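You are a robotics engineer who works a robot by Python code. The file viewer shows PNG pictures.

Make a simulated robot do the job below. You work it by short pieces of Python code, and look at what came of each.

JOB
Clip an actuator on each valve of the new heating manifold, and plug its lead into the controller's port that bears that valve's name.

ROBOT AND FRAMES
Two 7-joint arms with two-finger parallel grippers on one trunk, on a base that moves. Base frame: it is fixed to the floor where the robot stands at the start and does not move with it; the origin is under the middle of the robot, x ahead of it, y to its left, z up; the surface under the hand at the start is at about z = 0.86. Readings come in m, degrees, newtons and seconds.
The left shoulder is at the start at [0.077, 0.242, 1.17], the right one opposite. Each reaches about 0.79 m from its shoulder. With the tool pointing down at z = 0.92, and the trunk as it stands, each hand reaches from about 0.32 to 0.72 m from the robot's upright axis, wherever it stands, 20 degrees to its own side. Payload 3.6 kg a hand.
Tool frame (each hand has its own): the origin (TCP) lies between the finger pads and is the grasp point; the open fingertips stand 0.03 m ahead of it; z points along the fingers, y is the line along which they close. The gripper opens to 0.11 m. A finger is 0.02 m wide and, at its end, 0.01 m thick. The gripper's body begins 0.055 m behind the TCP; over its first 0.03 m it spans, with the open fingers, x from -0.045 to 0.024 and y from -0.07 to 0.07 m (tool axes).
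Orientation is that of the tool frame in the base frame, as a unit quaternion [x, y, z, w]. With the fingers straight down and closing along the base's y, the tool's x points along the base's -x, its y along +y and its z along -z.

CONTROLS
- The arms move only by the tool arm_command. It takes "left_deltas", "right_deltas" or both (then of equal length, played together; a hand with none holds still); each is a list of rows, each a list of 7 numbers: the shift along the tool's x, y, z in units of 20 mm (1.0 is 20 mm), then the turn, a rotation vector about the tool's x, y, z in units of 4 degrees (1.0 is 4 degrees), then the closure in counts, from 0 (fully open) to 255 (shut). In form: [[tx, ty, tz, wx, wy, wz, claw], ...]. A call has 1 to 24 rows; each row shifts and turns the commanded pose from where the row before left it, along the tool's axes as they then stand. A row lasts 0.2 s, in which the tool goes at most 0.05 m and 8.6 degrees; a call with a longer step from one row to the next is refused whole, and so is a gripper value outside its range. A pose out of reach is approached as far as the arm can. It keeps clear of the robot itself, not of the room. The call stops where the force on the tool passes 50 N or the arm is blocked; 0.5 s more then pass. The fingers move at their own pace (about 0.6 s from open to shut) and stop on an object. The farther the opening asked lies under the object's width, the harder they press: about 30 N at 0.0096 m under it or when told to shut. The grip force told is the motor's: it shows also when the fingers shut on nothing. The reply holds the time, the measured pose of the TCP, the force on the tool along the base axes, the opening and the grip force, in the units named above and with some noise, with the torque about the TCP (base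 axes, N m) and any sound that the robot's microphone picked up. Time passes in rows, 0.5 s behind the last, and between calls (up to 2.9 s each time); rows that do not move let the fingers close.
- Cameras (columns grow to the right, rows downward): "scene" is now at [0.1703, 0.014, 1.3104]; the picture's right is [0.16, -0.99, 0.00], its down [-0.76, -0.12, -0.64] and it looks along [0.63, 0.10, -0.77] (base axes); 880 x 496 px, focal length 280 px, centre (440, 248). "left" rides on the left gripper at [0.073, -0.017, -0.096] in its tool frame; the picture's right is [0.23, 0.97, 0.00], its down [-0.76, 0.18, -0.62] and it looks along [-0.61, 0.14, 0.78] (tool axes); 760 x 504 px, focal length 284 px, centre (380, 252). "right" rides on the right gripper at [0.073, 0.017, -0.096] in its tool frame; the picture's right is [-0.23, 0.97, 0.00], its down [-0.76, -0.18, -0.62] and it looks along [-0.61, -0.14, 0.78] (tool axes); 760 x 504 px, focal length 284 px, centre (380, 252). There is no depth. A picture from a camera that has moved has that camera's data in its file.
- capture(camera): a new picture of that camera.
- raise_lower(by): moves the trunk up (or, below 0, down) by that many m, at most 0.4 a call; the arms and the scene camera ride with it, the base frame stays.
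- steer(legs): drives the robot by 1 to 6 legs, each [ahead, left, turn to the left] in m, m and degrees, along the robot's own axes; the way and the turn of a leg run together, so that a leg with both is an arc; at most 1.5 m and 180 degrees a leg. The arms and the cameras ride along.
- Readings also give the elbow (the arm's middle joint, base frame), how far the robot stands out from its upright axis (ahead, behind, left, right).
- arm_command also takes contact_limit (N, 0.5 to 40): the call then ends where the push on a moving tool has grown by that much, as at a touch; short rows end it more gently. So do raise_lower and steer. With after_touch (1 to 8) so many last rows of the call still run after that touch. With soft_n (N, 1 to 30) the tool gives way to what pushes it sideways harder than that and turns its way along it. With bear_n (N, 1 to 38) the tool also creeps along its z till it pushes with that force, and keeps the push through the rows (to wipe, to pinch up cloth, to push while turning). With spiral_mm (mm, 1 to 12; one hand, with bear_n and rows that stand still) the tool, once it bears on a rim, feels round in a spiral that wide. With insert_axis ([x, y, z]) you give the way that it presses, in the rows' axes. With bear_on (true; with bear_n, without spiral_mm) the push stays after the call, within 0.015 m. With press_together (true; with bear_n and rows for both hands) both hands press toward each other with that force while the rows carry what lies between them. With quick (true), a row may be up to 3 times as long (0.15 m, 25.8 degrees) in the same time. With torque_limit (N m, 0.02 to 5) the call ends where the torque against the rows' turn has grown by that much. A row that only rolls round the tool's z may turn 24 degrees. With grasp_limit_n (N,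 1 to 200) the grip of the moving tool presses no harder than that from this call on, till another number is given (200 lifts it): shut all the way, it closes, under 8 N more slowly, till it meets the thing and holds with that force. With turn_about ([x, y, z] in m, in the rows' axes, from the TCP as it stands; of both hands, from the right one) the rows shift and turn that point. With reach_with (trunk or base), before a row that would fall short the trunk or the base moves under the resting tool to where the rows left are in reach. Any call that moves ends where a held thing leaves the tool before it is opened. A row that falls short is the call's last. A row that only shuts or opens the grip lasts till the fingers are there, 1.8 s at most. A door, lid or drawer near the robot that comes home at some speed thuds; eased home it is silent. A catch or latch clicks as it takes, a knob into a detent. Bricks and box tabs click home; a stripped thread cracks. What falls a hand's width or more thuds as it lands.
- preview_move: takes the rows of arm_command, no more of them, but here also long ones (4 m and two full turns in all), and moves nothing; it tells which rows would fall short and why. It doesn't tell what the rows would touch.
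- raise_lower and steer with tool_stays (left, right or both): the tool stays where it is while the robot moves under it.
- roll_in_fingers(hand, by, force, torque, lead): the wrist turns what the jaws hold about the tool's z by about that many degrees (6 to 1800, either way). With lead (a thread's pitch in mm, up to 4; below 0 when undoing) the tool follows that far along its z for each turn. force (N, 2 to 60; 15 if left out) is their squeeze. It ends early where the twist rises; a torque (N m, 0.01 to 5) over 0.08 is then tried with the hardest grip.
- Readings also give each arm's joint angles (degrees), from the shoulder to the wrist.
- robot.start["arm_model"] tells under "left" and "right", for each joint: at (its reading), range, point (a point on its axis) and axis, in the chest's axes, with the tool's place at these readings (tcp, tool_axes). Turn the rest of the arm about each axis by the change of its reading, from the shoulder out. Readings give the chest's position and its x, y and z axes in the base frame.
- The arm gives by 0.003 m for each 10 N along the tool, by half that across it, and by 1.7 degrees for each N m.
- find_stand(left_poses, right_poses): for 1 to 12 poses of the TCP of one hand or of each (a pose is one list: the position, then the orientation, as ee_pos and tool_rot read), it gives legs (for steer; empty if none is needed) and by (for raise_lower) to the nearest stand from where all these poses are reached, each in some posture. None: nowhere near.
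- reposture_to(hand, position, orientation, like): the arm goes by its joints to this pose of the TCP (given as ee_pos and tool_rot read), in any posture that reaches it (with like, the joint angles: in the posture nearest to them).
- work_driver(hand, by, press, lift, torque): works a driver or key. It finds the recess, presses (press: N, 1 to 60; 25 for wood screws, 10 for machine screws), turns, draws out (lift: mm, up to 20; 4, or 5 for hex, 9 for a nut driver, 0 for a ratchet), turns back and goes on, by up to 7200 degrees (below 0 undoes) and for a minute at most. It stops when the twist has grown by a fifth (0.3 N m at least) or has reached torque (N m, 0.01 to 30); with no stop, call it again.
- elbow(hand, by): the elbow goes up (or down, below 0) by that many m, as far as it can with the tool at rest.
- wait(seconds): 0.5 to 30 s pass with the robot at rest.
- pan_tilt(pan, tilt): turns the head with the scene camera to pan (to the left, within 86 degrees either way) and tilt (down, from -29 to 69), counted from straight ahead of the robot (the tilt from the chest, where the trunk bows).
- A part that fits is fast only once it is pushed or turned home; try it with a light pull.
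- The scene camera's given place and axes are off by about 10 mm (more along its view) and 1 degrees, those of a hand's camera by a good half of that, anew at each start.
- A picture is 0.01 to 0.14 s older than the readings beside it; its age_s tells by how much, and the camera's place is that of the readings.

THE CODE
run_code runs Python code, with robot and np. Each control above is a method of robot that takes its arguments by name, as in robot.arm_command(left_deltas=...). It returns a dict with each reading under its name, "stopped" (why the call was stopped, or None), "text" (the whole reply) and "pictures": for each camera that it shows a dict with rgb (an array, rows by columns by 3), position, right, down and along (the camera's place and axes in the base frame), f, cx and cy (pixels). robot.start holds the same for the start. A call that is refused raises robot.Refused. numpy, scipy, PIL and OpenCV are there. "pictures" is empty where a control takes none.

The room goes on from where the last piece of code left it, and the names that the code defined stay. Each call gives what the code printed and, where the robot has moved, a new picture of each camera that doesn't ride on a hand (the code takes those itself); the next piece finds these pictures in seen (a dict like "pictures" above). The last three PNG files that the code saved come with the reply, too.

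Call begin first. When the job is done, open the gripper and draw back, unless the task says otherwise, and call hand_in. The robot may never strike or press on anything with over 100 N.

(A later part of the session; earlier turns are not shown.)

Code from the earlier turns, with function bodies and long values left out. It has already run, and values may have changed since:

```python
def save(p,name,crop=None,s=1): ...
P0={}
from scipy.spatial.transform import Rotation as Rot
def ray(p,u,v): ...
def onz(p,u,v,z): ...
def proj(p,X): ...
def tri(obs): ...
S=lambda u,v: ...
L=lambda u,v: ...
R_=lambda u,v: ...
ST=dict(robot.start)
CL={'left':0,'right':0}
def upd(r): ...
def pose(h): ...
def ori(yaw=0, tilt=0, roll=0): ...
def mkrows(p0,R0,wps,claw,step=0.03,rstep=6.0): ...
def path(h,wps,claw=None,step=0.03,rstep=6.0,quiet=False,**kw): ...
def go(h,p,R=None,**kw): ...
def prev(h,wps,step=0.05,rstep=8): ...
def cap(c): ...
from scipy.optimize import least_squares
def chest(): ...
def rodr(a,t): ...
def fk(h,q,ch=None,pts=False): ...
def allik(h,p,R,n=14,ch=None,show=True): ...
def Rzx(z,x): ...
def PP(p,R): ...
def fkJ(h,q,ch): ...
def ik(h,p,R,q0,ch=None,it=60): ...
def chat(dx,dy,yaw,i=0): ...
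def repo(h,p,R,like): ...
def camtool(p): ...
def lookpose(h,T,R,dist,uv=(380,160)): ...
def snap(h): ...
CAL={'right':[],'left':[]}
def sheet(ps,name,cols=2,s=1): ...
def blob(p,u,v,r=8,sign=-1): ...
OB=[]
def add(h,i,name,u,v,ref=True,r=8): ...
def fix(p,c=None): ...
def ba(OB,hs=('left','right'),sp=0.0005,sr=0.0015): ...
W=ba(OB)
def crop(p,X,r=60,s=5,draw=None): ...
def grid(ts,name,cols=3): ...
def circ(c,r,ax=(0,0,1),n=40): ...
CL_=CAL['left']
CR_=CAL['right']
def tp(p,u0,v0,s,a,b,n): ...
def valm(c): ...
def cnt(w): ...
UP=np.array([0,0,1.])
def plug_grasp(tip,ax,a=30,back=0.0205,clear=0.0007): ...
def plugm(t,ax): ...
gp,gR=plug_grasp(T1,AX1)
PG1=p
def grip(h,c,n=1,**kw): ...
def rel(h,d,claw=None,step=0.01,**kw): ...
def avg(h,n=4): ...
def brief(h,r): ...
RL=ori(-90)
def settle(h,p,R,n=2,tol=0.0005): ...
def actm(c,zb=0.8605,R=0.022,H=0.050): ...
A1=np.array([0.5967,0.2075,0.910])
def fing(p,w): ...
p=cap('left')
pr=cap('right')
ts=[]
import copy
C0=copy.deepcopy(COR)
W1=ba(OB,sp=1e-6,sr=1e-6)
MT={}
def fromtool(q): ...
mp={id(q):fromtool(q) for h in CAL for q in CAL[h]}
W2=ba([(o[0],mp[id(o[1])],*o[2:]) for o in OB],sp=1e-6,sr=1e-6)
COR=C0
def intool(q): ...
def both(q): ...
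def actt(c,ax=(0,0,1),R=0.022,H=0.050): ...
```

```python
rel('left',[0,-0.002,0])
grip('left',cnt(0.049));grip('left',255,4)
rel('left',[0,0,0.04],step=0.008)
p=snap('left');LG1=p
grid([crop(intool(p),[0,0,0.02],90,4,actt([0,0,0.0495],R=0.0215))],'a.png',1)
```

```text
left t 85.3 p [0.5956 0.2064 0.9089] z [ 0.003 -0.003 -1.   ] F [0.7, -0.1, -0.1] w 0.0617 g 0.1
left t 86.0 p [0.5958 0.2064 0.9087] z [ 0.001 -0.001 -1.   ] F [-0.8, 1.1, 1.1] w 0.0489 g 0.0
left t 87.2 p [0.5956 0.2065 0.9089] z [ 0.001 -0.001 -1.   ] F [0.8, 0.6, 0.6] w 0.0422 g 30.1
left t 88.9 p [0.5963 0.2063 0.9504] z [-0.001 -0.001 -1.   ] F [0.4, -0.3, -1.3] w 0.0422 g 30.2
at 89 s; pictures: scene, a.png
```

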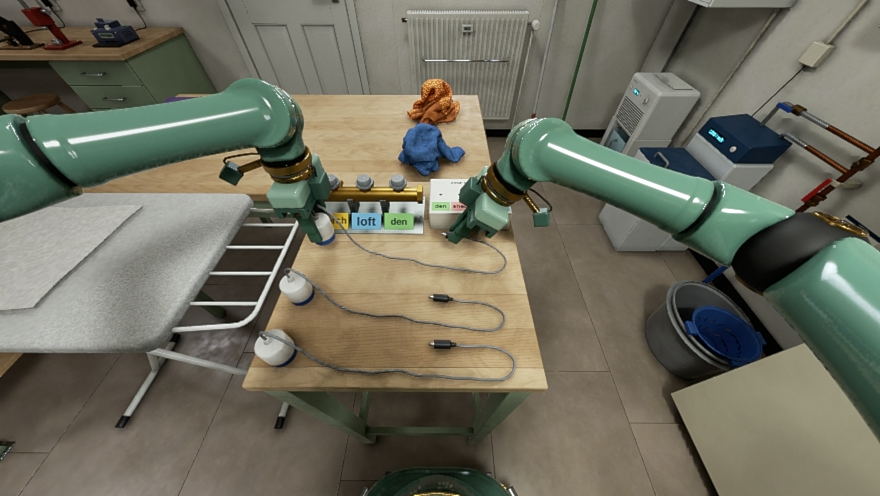

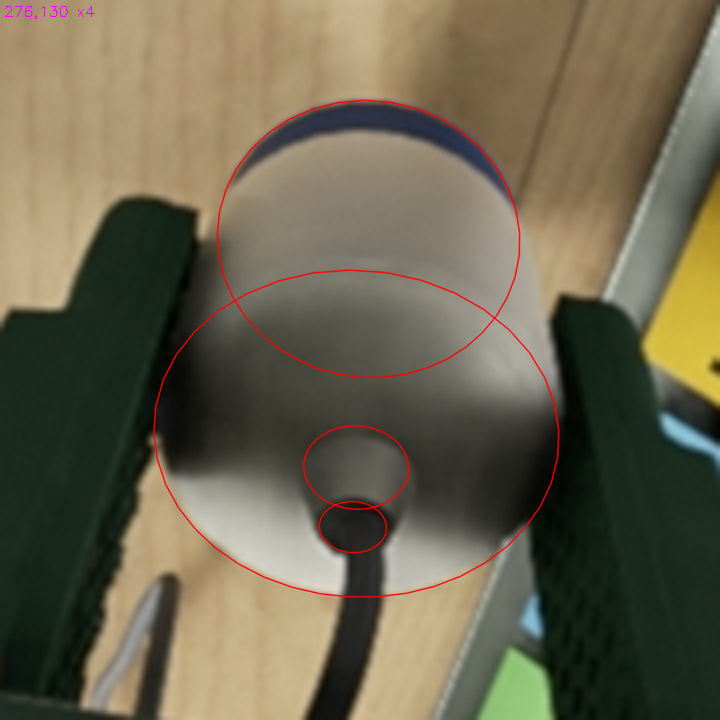

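```python
go('right',[0.585,-0.11,0.985],gR,step=0.015)
V=W['v_den'].copy()
path('left',[([0.596,0.2,1.03],RL),([V[0],V[1],1.03],RL)],step=0.015)
go('left',[V[0],V[1],1.012],RL,step=0.005)
settle('left',np.array([V[0],V[1],1.012]),RL,tol=0.0012)
print(ST['left_joint angles'])
pl,pr,ps=cap('left'),cap('right'),cap('scene')
def valm(c):
    c=np.array(c);return [circ(c,0.0135),circ(c+[0,0,-0.012],0.019)]
def held_act(h='left',zb=0.049):
    p,R=pose(h);return actt(p+R.apply([0,0,zb]),R.apply([0,0,1]),R=0.0215)
grid([crop(q,V+[0,0,0.015],60,5,valm(V)+held_act() if q is not ps else None) for q in(pl,pr,ps)],'a.png',3)
save(pr,'b.png',None,1.5)
```

```text
right t 90.7 p [ 0.5863 -0.11    0.9872] z [ 0.054  0.497 -0.866] F [-0.5, 0.6, 0.3] w 0.0126 g 29.7
left t 94.9 p [0.7149 0.0652 1.0299] z [ 0.  0. -1.] F [0.2, -0.2, -0.2] w 0.0422 g 30.7
left t 96.2 p [0.7189 0.0707 1.0117] z [-0.001 -0.001 -1.   ] F [-0.5, 0.1, -1.6] w 0.0422 g 29.9
settled left [1.4766 1.2983 1.1   ] 0.11 F [0.0, -0.3, -1.8]
[103.2, -4.6, -94.4, 21.2, 132.6, -112.3, -27.5]
at 100 s; pictures: scene, a.png, b.png
```

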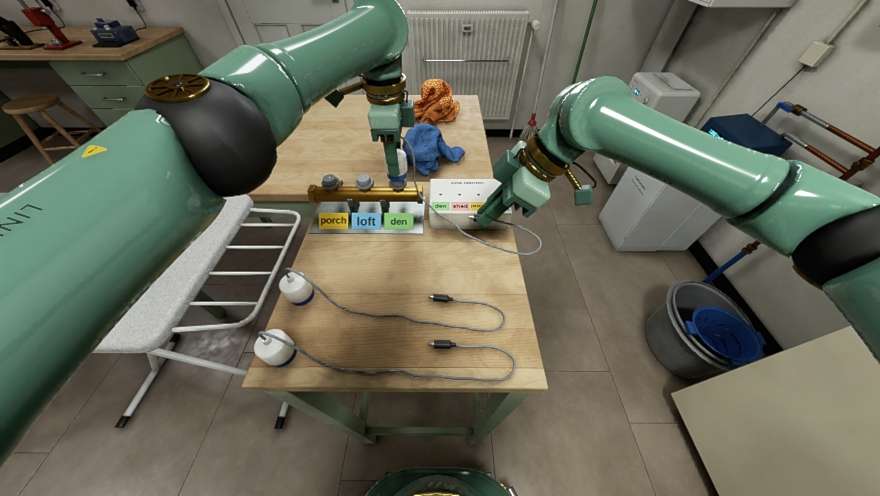

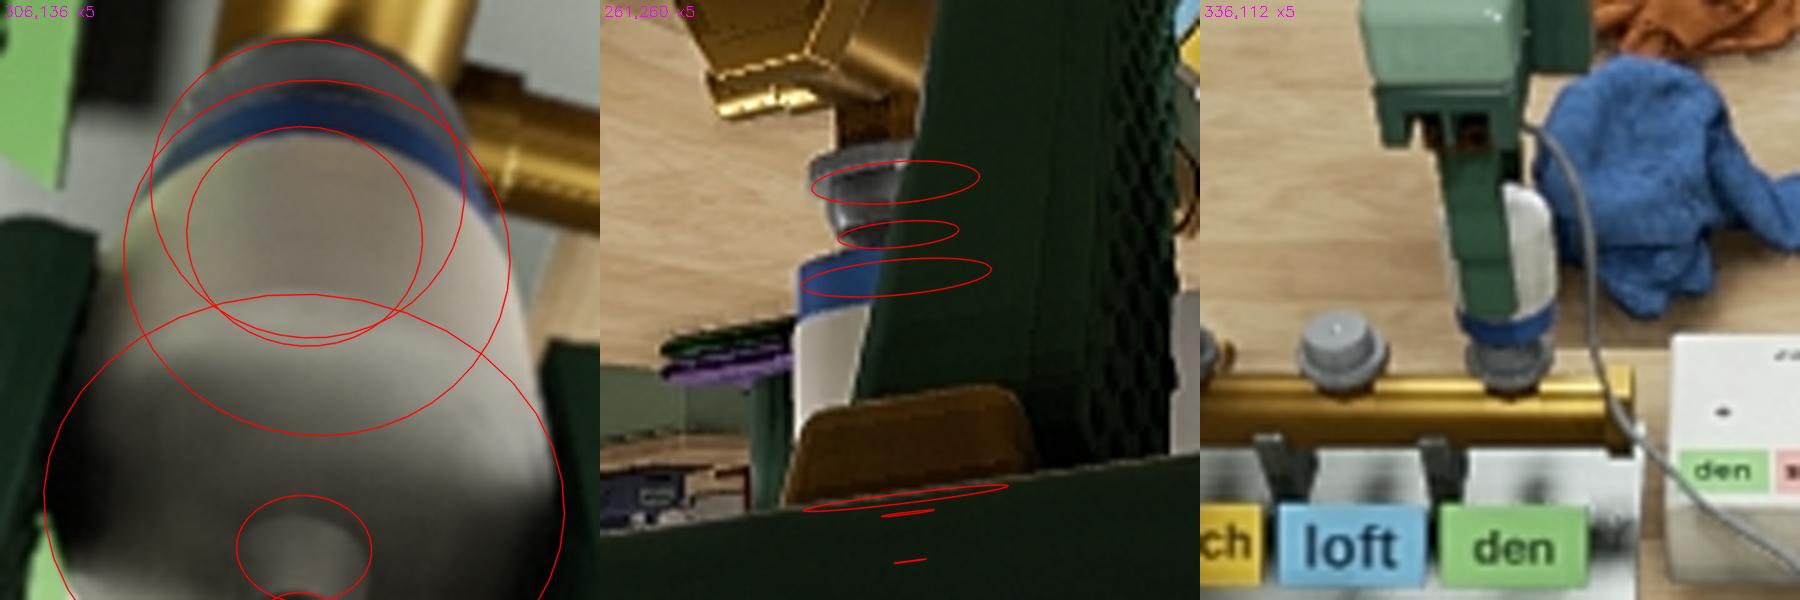

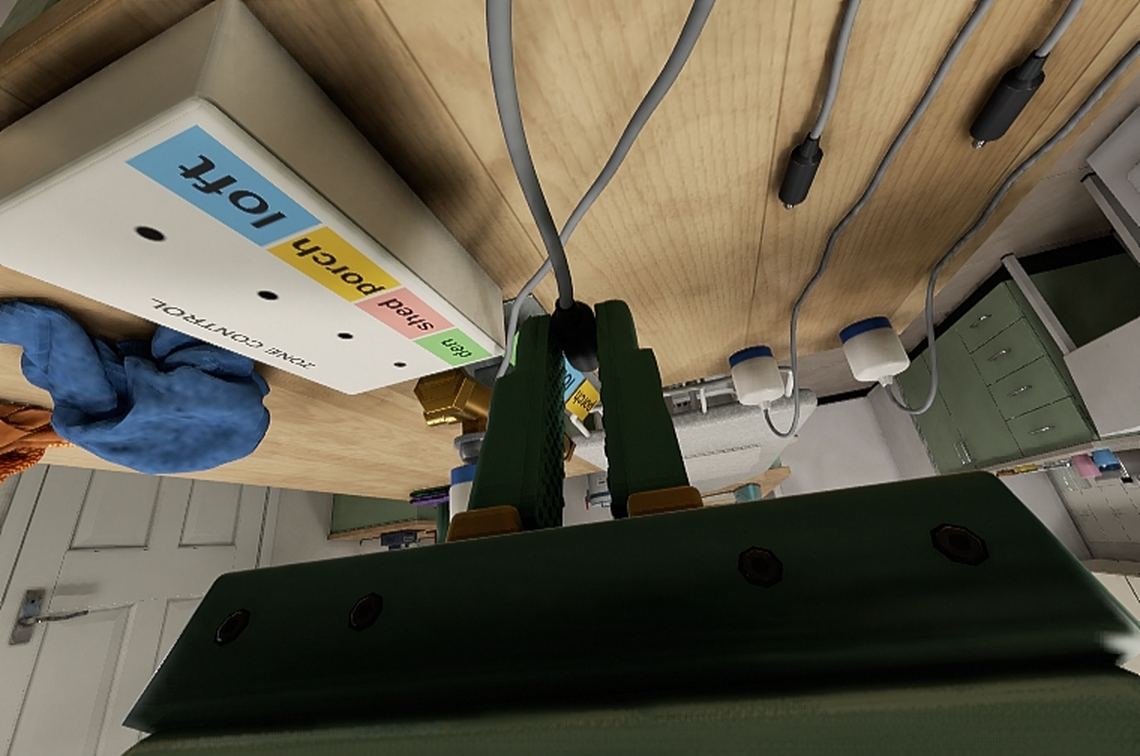

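```python
print(proj(fix(fromtool(pl)),W['v_loft']),proj(fix(pl),W['v_loft']))
grid([crop(fromtool(pl),X,60,5,valm(W['v_loft'])+[[W['v_loft']]]+valm(V)) for X in(W['v_loft'],V+[0,0.01,0])],'a.png',2)
save(pl,'b.png',None,1.5)
```

```text
[402.4492  36.2844] [405.2615  29.3858]
at 100 s; pictures: a.png, b.png
```

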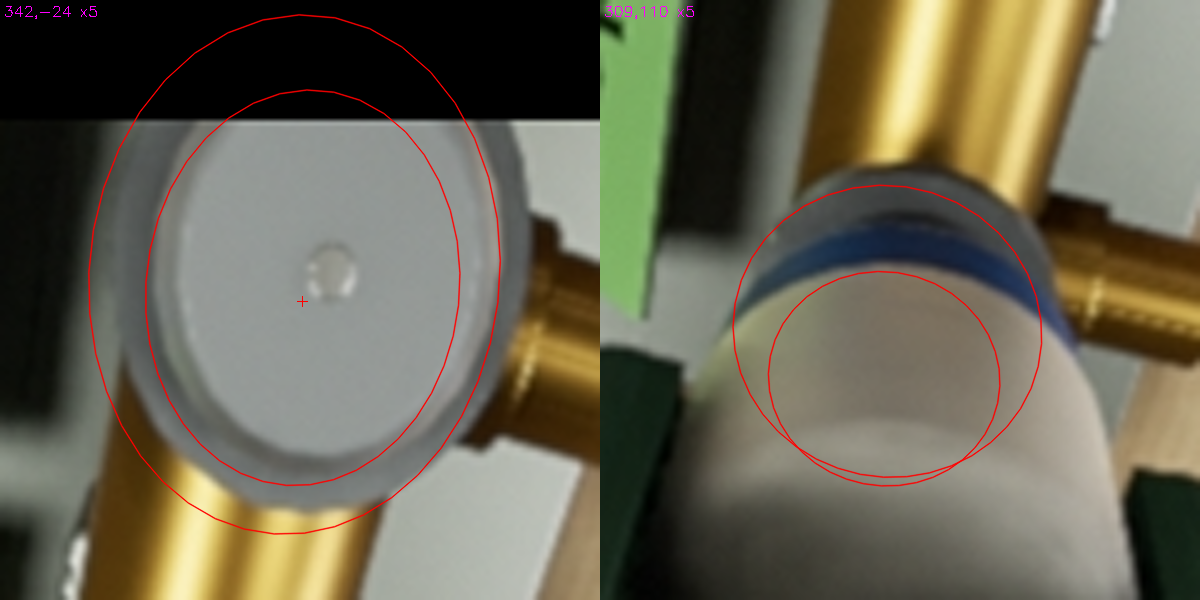

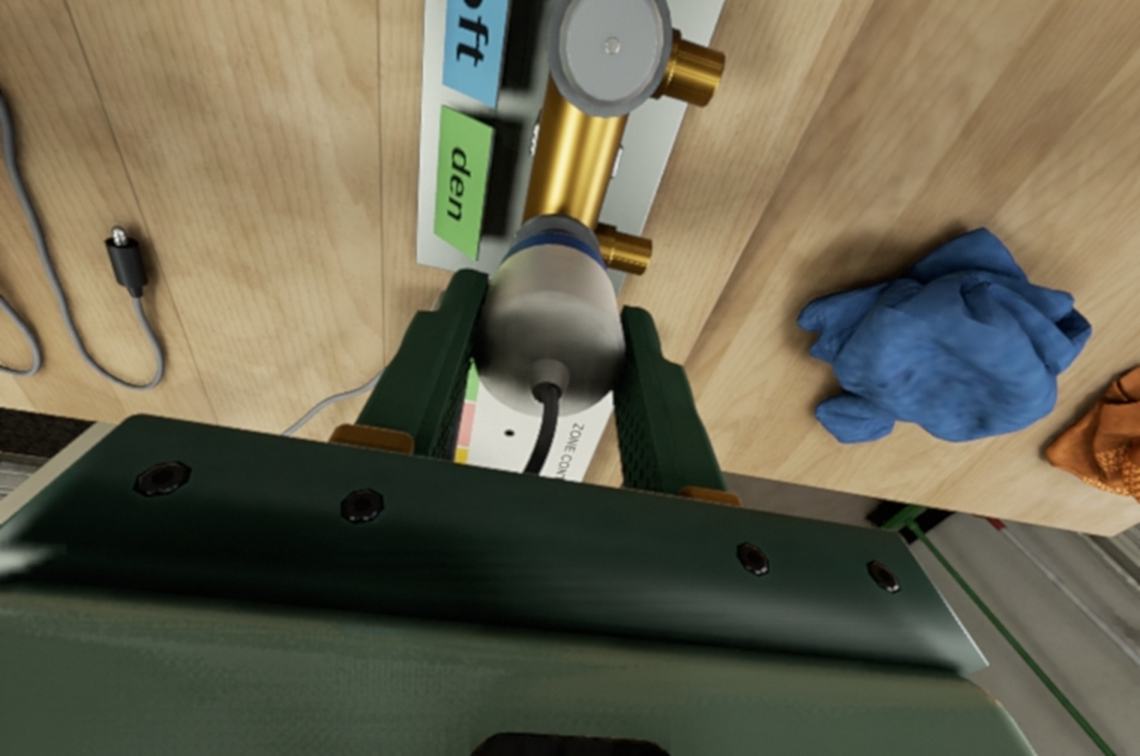

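```python
def true_tcp(p,obs,zw=1.0):
    # tool position that best explains the pixels of known points, orientation as read
    q=both(p);a=fromtool(p);Rc=np.c_[q['right'],q['down'],q['along']]
    base=dict(a);base.update(right=q['right'],down=q['down'],along=q['along']);d0=q['position']-a['position']
    def f(d):
        o=dict(base);o['position']=a['position']+d
        return np.concatenate([(proj(fix(o),X)-uv)/0.4 for X,uv in obs]+[(d-d0)/0.001*zw])
    s=least_squares(f,d0,x_scale=0.001);return p['tp']+s.x,s.fun
t,res=true_tcp(pl,[(W['v_loft'],(408.2,30.2)),(W['p_shed'],blob(pl,339,288,5))]);print(t,t-V,res)
d=V-t;d[2]=0
rel('left',d)
r=rel('left',[0,0,-0.026],step=0.0011,contact_limit=5)
upd(robot.wait(seconds=0.6));print(pose('left')[0],ST['left_wrist_force'],ST['left_torque'])
pl,pr,ps=cap('left'),cap('right'),cap('scene')
grid([crop(q,V+[0,0,0.005],60,5) for q in(pl,pr,ps)],'a.png',3)
```

```text
[0.7164 0.0673 1.0112] [-0.0002 -0.0012  0.0566] [-0.2999  0.2016  0.0404 -0.4281 -1.404  -1.2615 -0.9345]
left t 100.7 p [0.7158 0.0695 1.0114] z [-0.001 -0.001 -1.   ] F [0.2, 0.8, -1.0] w 0.0422 g 29.7
left t 105.4 p [0.7173 0.0694 0.9934] z [ 0.001 -0.001 -1.   ] F [1.3, -1.2, -0.3] w 0.0422 g 29.9
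    heard: snap | stopped in row 21 (left hand): the force on the tool changed by as much as was asked; the commanded pose now lies on the row's line, as far along as the tool got
[0.7173 0.0694 0.9934] [1.2, 0.4, -1.1] [0.02, -0.02, 0.01]
at 106 s; pictures: scene, a.png
```

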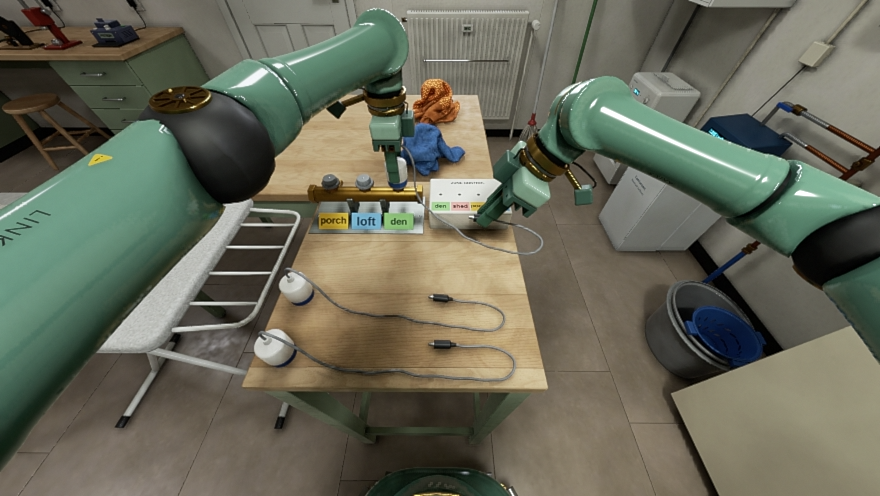

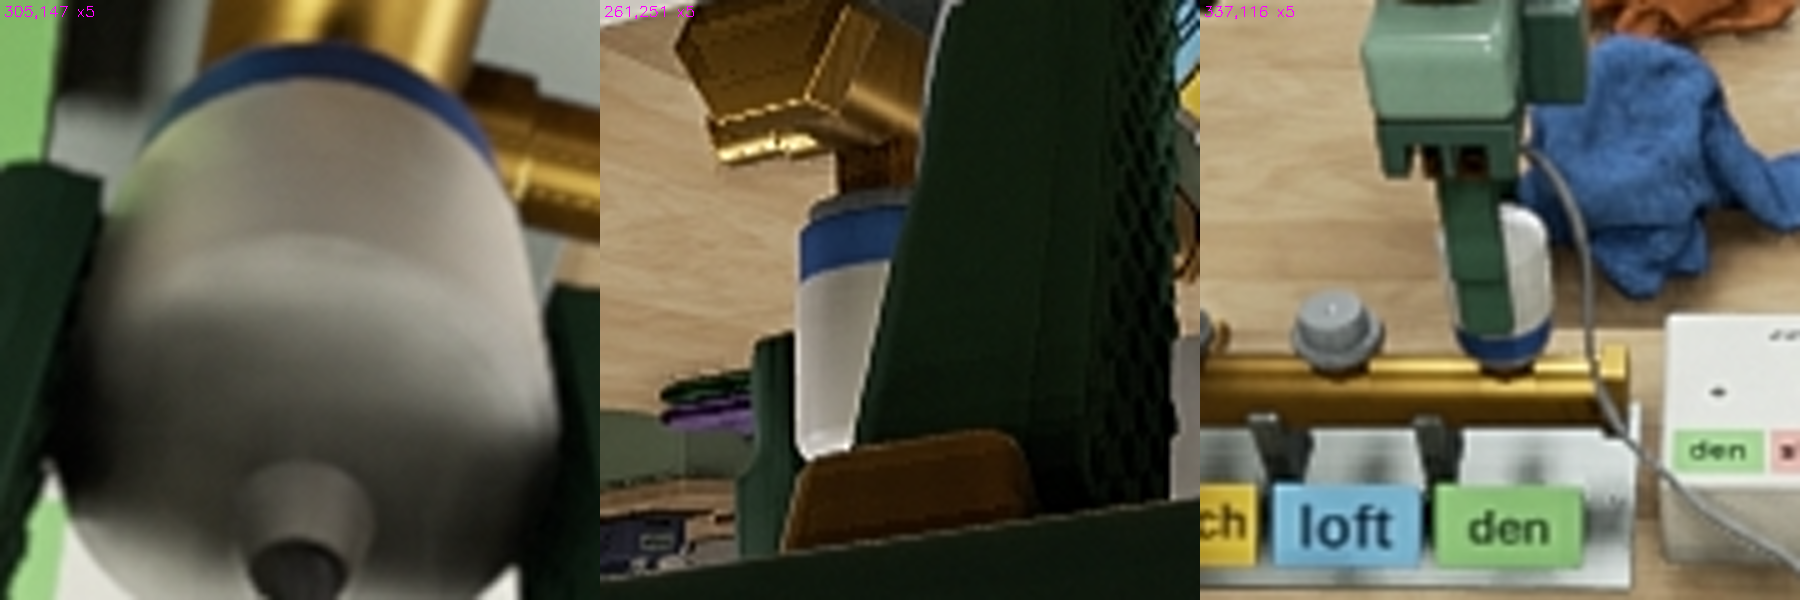

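```python
def rows(h,d,n,**kw):
    p,R=pose(h);t=R.inv().apply(np.array(d,float))/n/0.02
    r=upd(robot.arm_command(**{h+'_deltas':[[*map(float,t),0,0,0,CL[h]]]*n},**kw));brief(h,r);return r
for i in range(3):
    rows('left',[0,0,-0.0017],3,contact_limit=12)
    if ST['left_wrist_force'][2]>13:break
```

```text
left t 106.8 p [0.7173 0.0694 0.9934] z [ 0.001 -0.001 -1.   ] F [4.3, -0.5, 5.0] w 0.0422 g 29.6
left t 107.7 p [0.7172 0.0694 0.9934] z [ 0.001 -0.001 -1.   ] F [4.5, 1.1, 7.9] w 0.0422 g 30.1
left t 108.5 p [0.7172 0.0694 0.9934] z [ 0.001 -0.001 -1.   ] F [4.8, -0.7, 11.3] w 0.0422 g 29.9
at 108 s; pictures: scene
```

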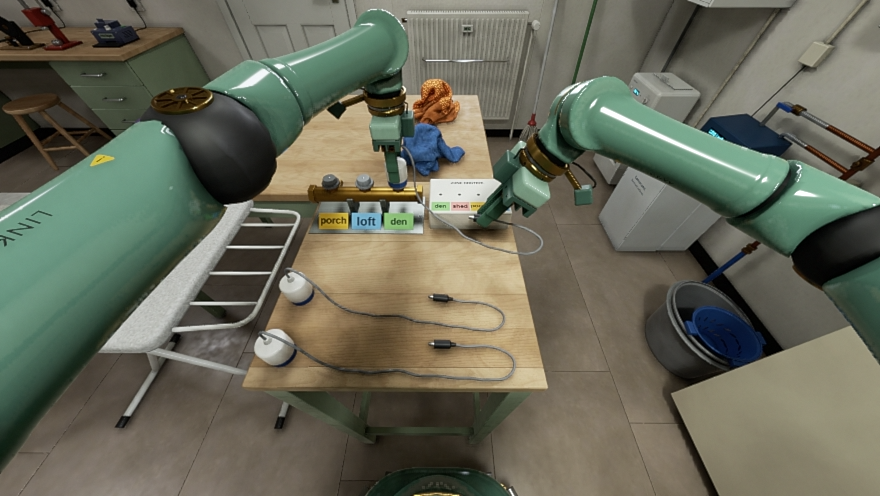

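```python
rows('left',[0,0,-0.0034],4,contact_limit=12)
rows('left',[0,0,0.0085],6)
rows('left',[0,0,0.0015],3,contact_limit=6)
rows('left',[0,0,0.0012],3,contact_limit=4)
upd(robot.wait(seconds=0.6));print(pose('left')[0],ST['left_wrist_force'])
```

```text
left t 109.5 p [0.7172 0.0694 0.9934] z [ 0.004 -0.001 -1.   ] F [8.4, -0.6, 17.8] w 0.0422 g 30.4
left t 110.8 p [0.7173 0.0694 0.9934] z [ 0.003  0.    -1.   ] F [0.0, 0.3, 1.2] w 0.0422 g 30.0
left t 111.7 p [0.7173 0.0693 0.9934] z [ 0.003  0.    -1.   ] F [-0.5, 2.8, -1.8] w 0.0422 g 29.8
left t 113.2 p [0.7173 0.0693 0.9934] z [ 0.003  0.    -1.   ] F [-1.5, 1.6, -1.7] w 0.0422 g 29.9
    stopped in row 3 (left hand): the force on the tool changed by as much as was asked; the commanded pose now lies on the row's line, as far along as the tool got
[0.7173 0.0693 0.9934] [-0.2, -0.1, -1.2]
at 114 s; pictures: scene
```

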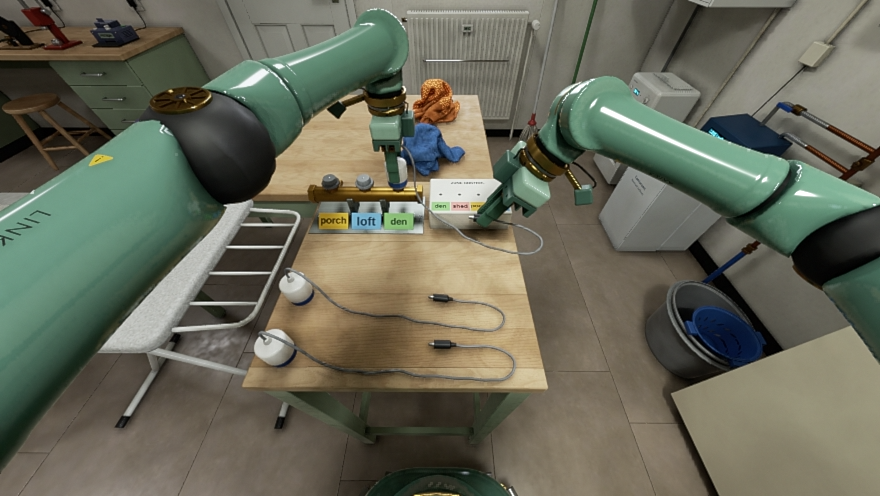

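```python
grip('left',cnt(0.066),2)
rel('left',[0,0,0.035],step=0.006,contact_limit=5)
path('left',[([0.68,0.10,1.085],RL),([0.60,0.14,1.085],RL)],step=0.015)
PAX=np.array([-0.866,0,0.5])
def insR(head,a=30):
    a=np.radians(a);hd=np.array([np.cos(np.radians(head)),np.sin(np.radians(head)),0])
    return Rzx(np.cos(a)*hd-np.sin(a)*UP,UP)
q0=np.array(ST['right_joint angles']);print(q0)
for port in('p_den','p_porch','p_loft'):
  for head in(0,20,40,60,80):
    R=insR(head);p=W[port]+[0,0,0.013]-R.apply([0,0,0.03])
    q,e,er,mg=ik('right',p,R,[74,21,-74,81,32,-74,-90]);print(port,head,q.round(),round(e,3),round(mg))
```

```text
left t 114.5 p [0.717  0.0693 0.9938] z [ 0.001  0.001 -1.   ] F [0.2, -0.6, -0.4] w 0.0663 g 0.0
left t 116.3 p [0.7162 0.0687 1.028 ] z [ 0.003  0.    -1.   ] F [-0.6, -1.1, -0.6] w 0.0663 g 0.1
left t 119.1 p [0.6008 0.1414 1.0848] z [ 0.001  0.001 -1.   ] F [0.4, 0.2, -0.3] w 0.0663 g 0.0
[ 84.   37.1 -72.2  96.7 117.8 -86.7  -2.2]
p_den 0 [ 69.  10. -75.  87.  29. -92. -78.] 0.0 33
p_den 20 [ 73.  21. -80.  92.  31. -65. -96.] 0.0 44
p_den 40 [  88.   28.  -99.   89.   38.  -31. -114.] 0.0 48
p_den 60 [ 100.   24. -119.   76.  -13.   11.  -79.] 0.0 28
p_den 80 [ 85.  19. -89.  51. -54.  56. -92.] 0.0 42
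p_porch 0 [ 67.  24. -72.  97.  30. -88. -82.] 0.0 47
p_porch 20 [  74.   35.  -81.   99.   32.  -58. -100.] 0.0 45
p_porch 40 [  93.   39. -107.   93.   37.  -20. -116.] 0.0 40
p_porch 60 [  95.   37. -109.   78.  -35.   22.  -73.] 0.0 38
p_porch 80 [  83.   28.  -85.   52.  -56.   65. -100.] 0.0 50
p_loft 0 [ 66.  31. -72. 101.  31. -84. -84.] 0.0 43
p_loft 20 [  74.   41.  -82.  101.   33.  -52. -103.] 0.0 43
p_loft 40 [  98.   43. -114.   93.   34.  -13. -116.] 0.0 33
p_loft 60 [  90.   42. -101.   77.  -43.   29.  -75.] 0.0 46
p_loft 80 [  83.   31.  -83.   50.  -58.   71. -105.] 0.0 48
at 119 s; pictures: scene
```

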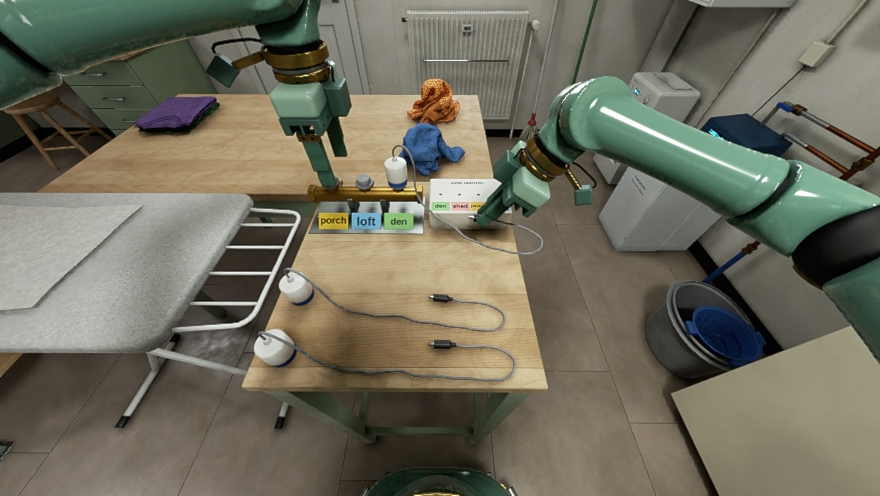

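```python
FT=np.array([0,0,0.03])
def tipp(h='right'):
    p,R=pose(h);return p+R.apply(FT)
def tipwps(h,c1,R1,n=None):
    p,R=pose(h);c0=p+R.apply(FT);rv=(R.inv()*R1).as_rotvec();n=n or int(max(1,np.ceil(np.degrees(np.linalg.norm(rv))/6),np.ceil(np.linalg.norm(c1-c0)/0.015)))
    out=[]
    for i in range(1,n+1):
        Ri=R*Rot.from_rotvec(rv*i/n);out.append((c0+(np.array(c1)-c0)*i/n-Ri.apply(FT),Ri))
    return out
RI=insR(20)
w=tipwps('right',np.array([0.57,-0.11,1.02]),RI);print(len(w))
q=np.array(ST['right_joint angles'])
for p_,R_i in w[::3]+w[-1:]:
    q,e,er,mg=ik('right',p_,R_i,q);print(q.round(),round(e,3),round(mg),'z',R_i.apply([0,0,1]).round(2),'tail',R_i.apply(-PAX).round(2))
prev('right',w,rstep=8.5)
```

```text
23
[ 82.  35. -69.  98. 115. -92.  -3.] 0.0 46 z [ 0.08  0.46 -0.89] tail [-0.05 -1.    0.04]
[ 88.  35. -74. 102. 111. -94.  -9.] 0.0 42 z [ 0.16  0.35 -0.92] tail [ 0.13 -0.97  0.2 ]
[ 92.  35. -79. 108. 104. -94. -16.] 0.0 36 z [ 0.27  0.26 -0.93] tail [ 0.26 -0.89  0.37]
[ 95.  35. -83. 114.  97. -96. -22.] 0.0 30 z [ 0.4   0.19 -0.9 ] tail [ 0.35 -0.76  0.55]
[ 96.  36. -85. 121.  88. -98. -30.] 0.0 23 z [ 0.53  0.16 -0.84] tail [ 0.37 -0.6   0.72]
[  94.   37.  -85.  127.   78. -100.  -39.] 0.0 17 z [ 0.64  0.16 -0.75] tail [ 0.32 -0.41  0.85]
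[  89.   40.  -83.  132.   67. -101.  -53.] 0.0 12 z [ 0.74  0.2  -0.65] tail [ 0.22 -0.22  0.95]
[ 81.  43. -79. 137.  54. -96. -73.] 0.0 7 z [ 0.8   0.27 -0.54] tail [ 0.06 -0.05  1.  ]
[ 78.  44. -77. 138.  50. -94. -80.] 0.0 6 z [ 0.81  0.3  -0.5 ] tail [-0. -0.  1.]
every row is in reach
at 119 s; pictures: scene
```

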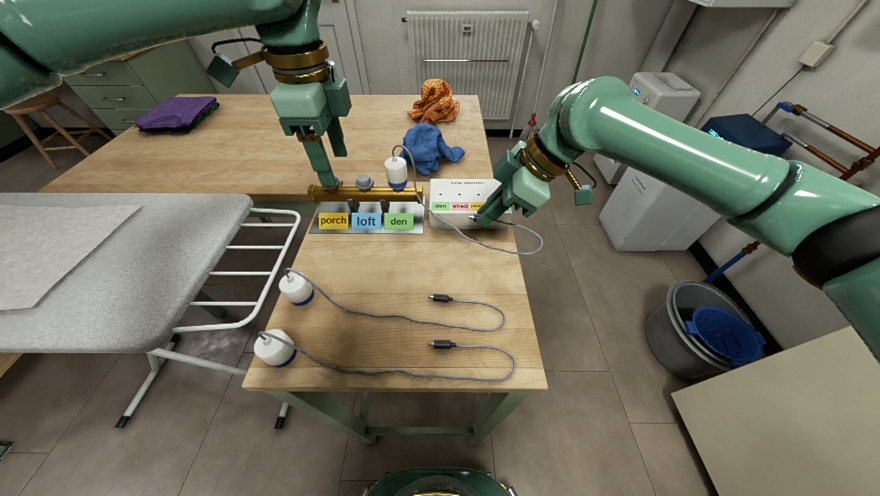

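```python
RV=ori(-90,-25)
go('left',[0.60,0.14,1.08],RV)
w=tipwps('right',np.array([0.585,-0.10,1.02]),RI)
path('right',w,rstep=8,step=0.03)
pl=snap('left');pr=cap('right')
save(pl,'a.png',None,1.5);save(pr,'b.png',None,1.5);print(ST['right_joint angles'])
```

```text
left t 120.5 p [0.6018 0.139  1.0806] z [ 0.    -0.421 -0.907] F [0.6, 0.2, -0.9] w 0.0663 g 0.0
right t 125.6 p [ 0.5607 -0.1095  1.0343] z [ 0.814  0.299 -0.499] F [0.4, -1.2, -0.9] w 0.0126 g 29.3
[87.2, 43.1, -86.2, 134.2, 48.8, -88.8, -76.6]
at 126 s; pictures: scene, a.png, b.png
```

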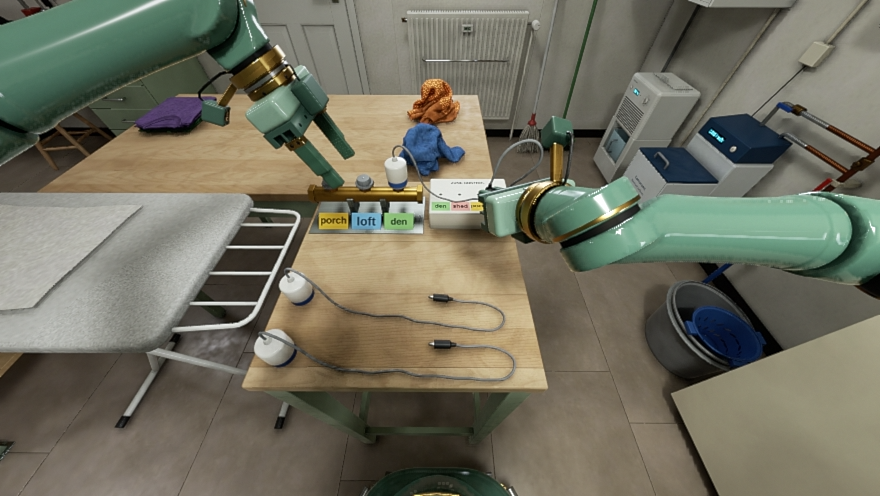

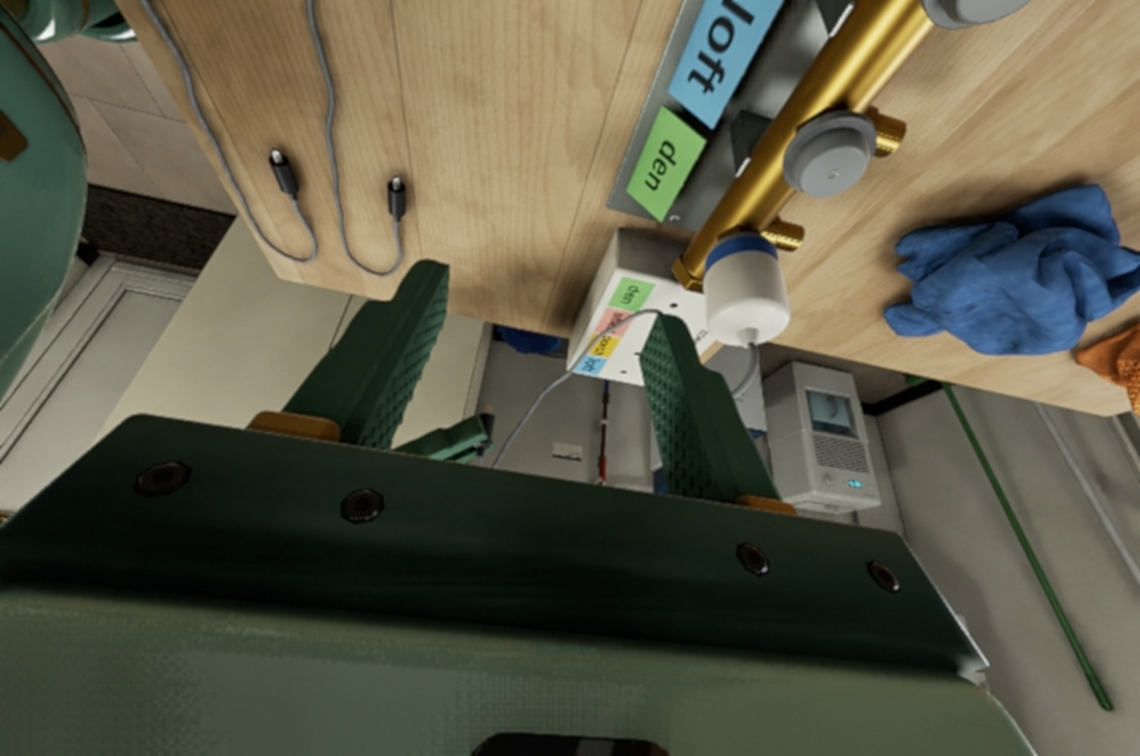

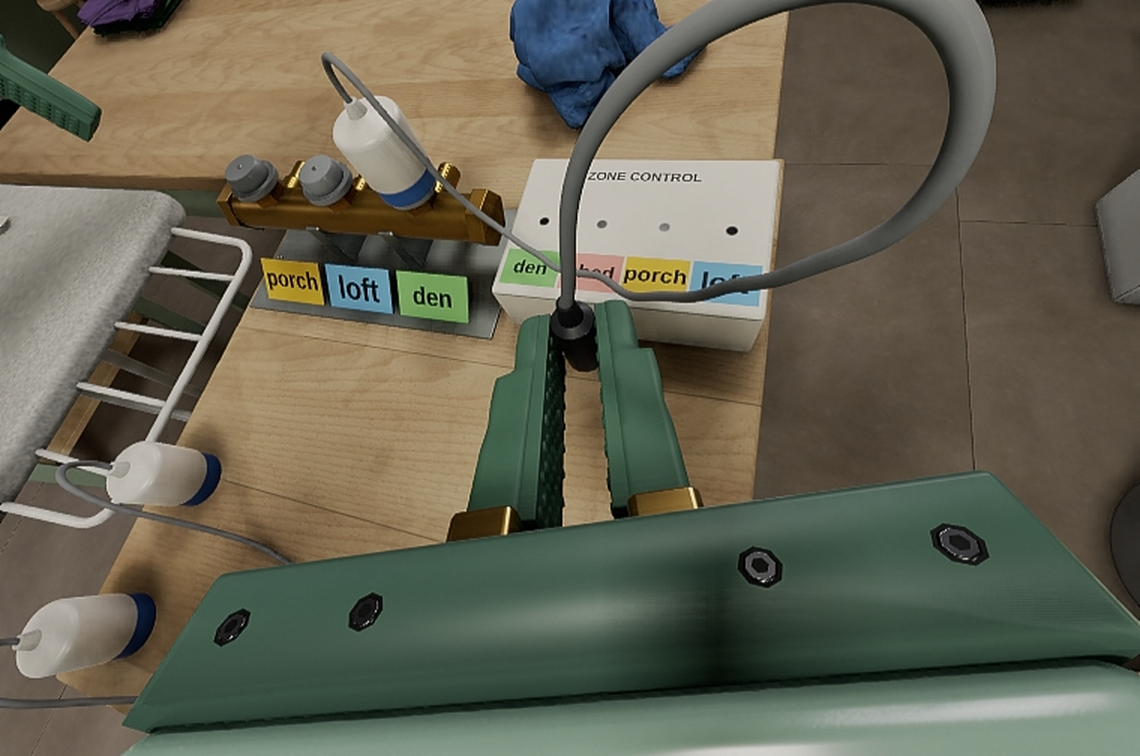

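```python
RV=ori(-100,-45)
c=tipp();pv=lookpose('left',c,RV,0.225,(370,150));print(pv,pv+RV.apply(FT))
prev('left',[(pv,RV)])
go('left',pv,RV,claw=cnt(0.09),step=0.015)
pl=snap('left');pr=cap('right')
def heldplug(tt,ax,h='right'):
    p,R=pose(h);return plugm(p+R.apply(tt),R.apply(ax))
TT=FT+PAX*0.0205+np.array([-0.5,0,-0.866])*0.0015
grid([crop(both(pl),c,45,8,heldplug(TT,PAX)),crop(intool(pr),FT,45,8,plugm(TT,PAX))],'a.png',2);save(pl,'b.png',None,1.5)
```

```text
[ 0.6072 -0.0214  1.1048] [ 0.6036 -0.0423  1.0836]
every row is in reach
left t 128.7 p [ 0.6046 -0.0221  1.1047] z [-0.121 -0.698 -0.706] F [-0.2, 0.3, -1.5] w 0.0906 g 0.0
at 129 s; pictures: scene, a.png, b.png
```

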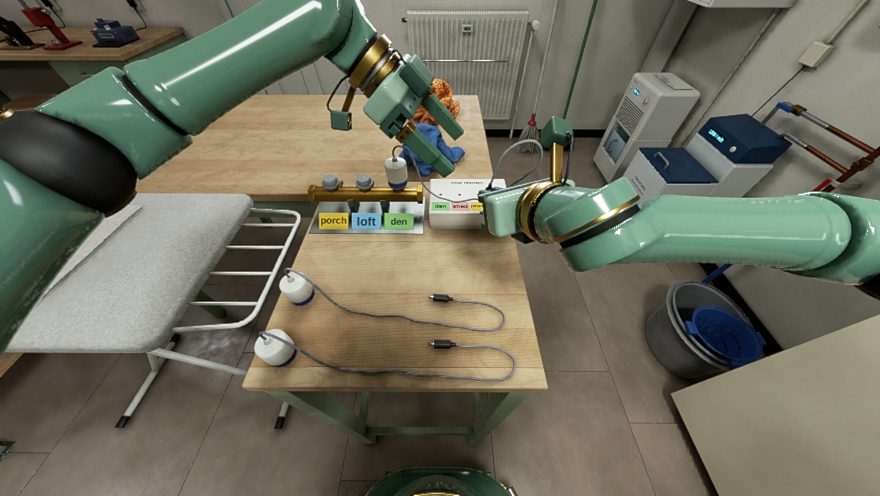

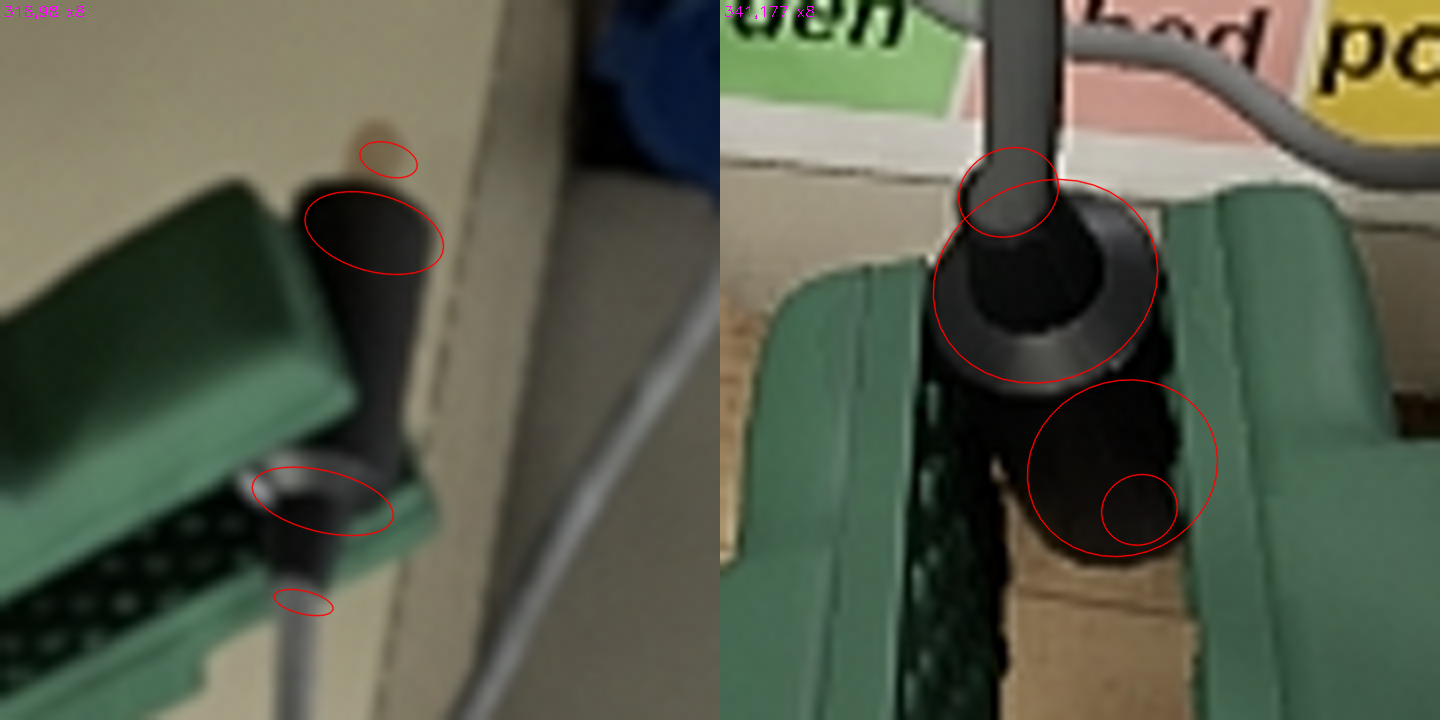

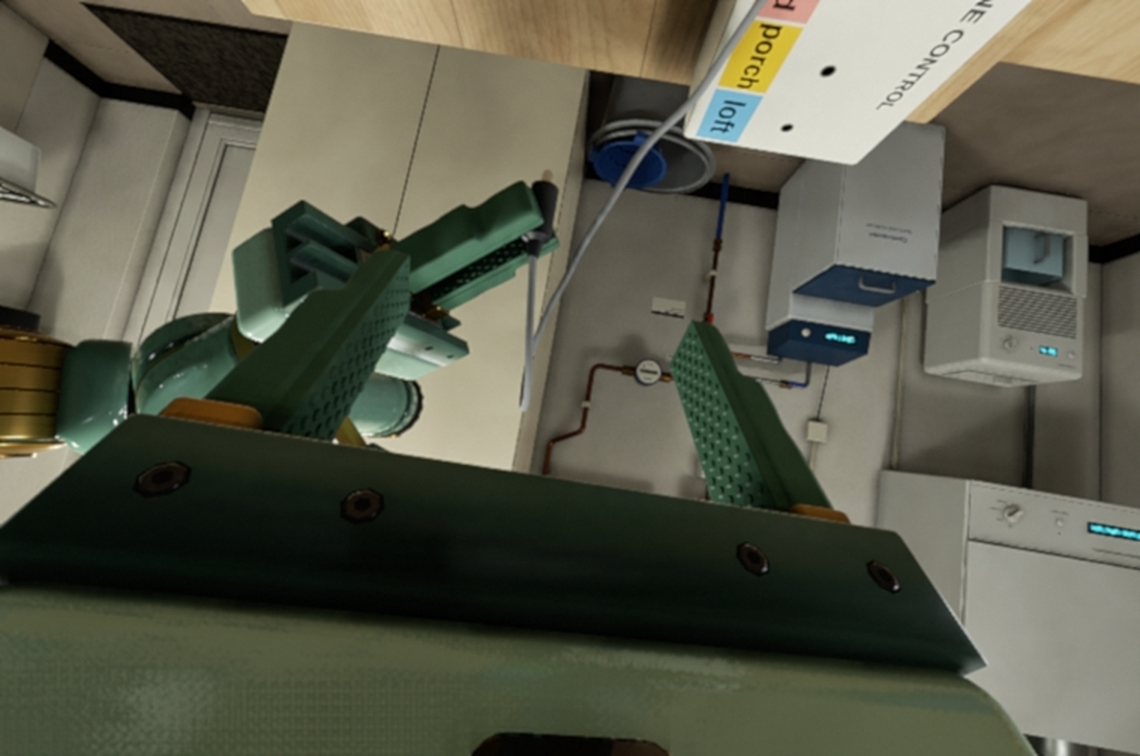

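```python
TT=FT+PAX*0.0215+np.array([-0.5,0,-0.866])*0.0019   # about 1 mm short of the very tip
RV2=ori(-60,-25)
pv=lookpose('left',W['p_den']+[0,0,0.01],RV2,0.27,(380,150));print(pv)
go('left',[0.60,0.10,1.12],RV2,step=0.02)
def tip_to(X,R=None):
    R=RI if R is None else R
    return np.array(X)-R.apply(TT)
H=W['p_den'].copy()
path('right',[(tip_to([0.66,-0.05,0.99]),RI),(tip_to(H+[0,0,0.03]),RI)],step=0.01)
pr=snap('right');pl=cap('left')
save(pl,'a.png',None,1.5);save(pr,'b.png',None,1.5);print(ST['right_joint angles'])
```

```text
[0.6764 0.0419 1.0621]
left t 131.5 p [0.6016 0.1003 1.1195] z [ 0.207 -0.37  -0.905] F [-0.8, -0.8, 1.1] w 0.0906 g 0.0
right t 135.7 p [ 0.6946 -0.0317  0.9762] z [ 0.813  0.298 -0.501] F [-0.4, 0.6, 0.4] w 0.0126 g 30.1
[84.6, 22.6, -88.7, 94.8, 38.5, -65.9, -90.1]
at 136 s; pictures: scene, a.png, b.png
```

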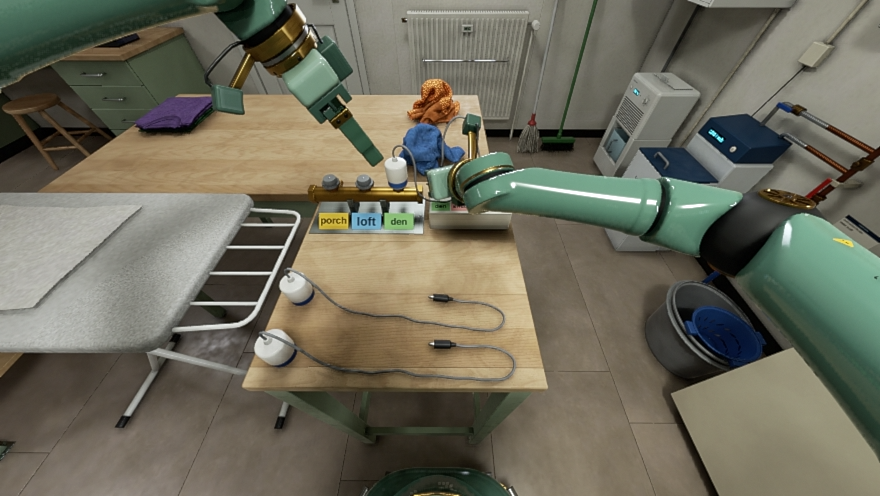

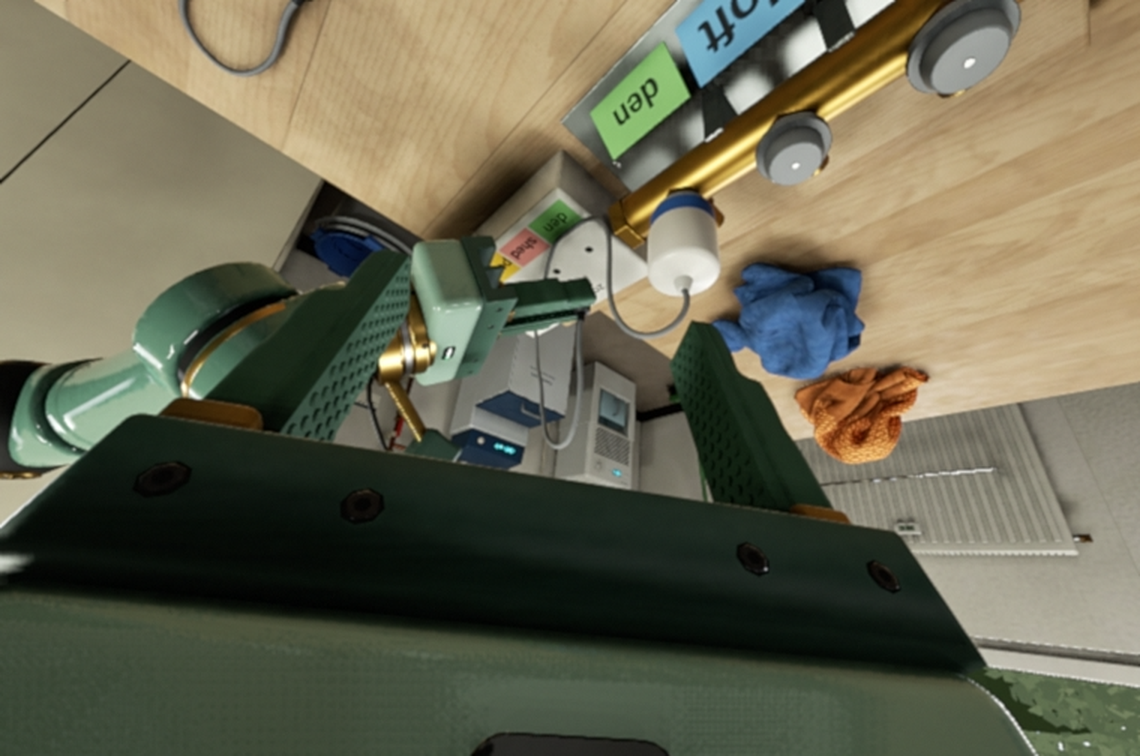

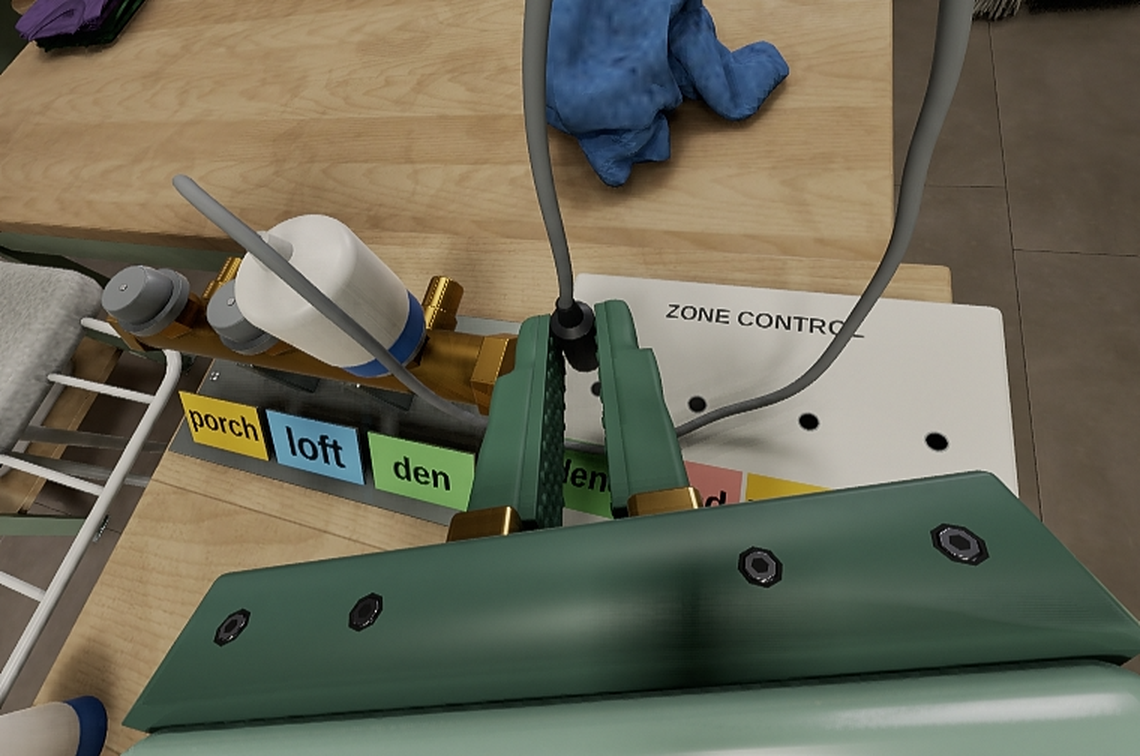

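```python
wp=[(tip_to([0.73,-0.03,1.08]),RI),(tip_to([0.84,-0.03,1.06]),RI),(tip_to([0.84,-0.02,0.97]),RI)]
prev('right',wp)
path('right',wp,step=0.012,contact_limit=8)
pr=snap('right');pl=cap('left')
save(pl,'a.png',None,1.5);save(pr,'b.png',None,1.5);print(ST['right_joint angles'])
```

```text
every row is in reach
right t 151.7 p [ 0.8167 -0.0317  1.0072] z [ 0.816  0.291 -0.499] F [0.6, -0.6, -0.4] w 0.0126 g 30.5
[89.4, 8.3, -84.7, 55.8, 50.7, -44.3, -119.8]
at 152 s; pictures: scene, a.png, b.png
```

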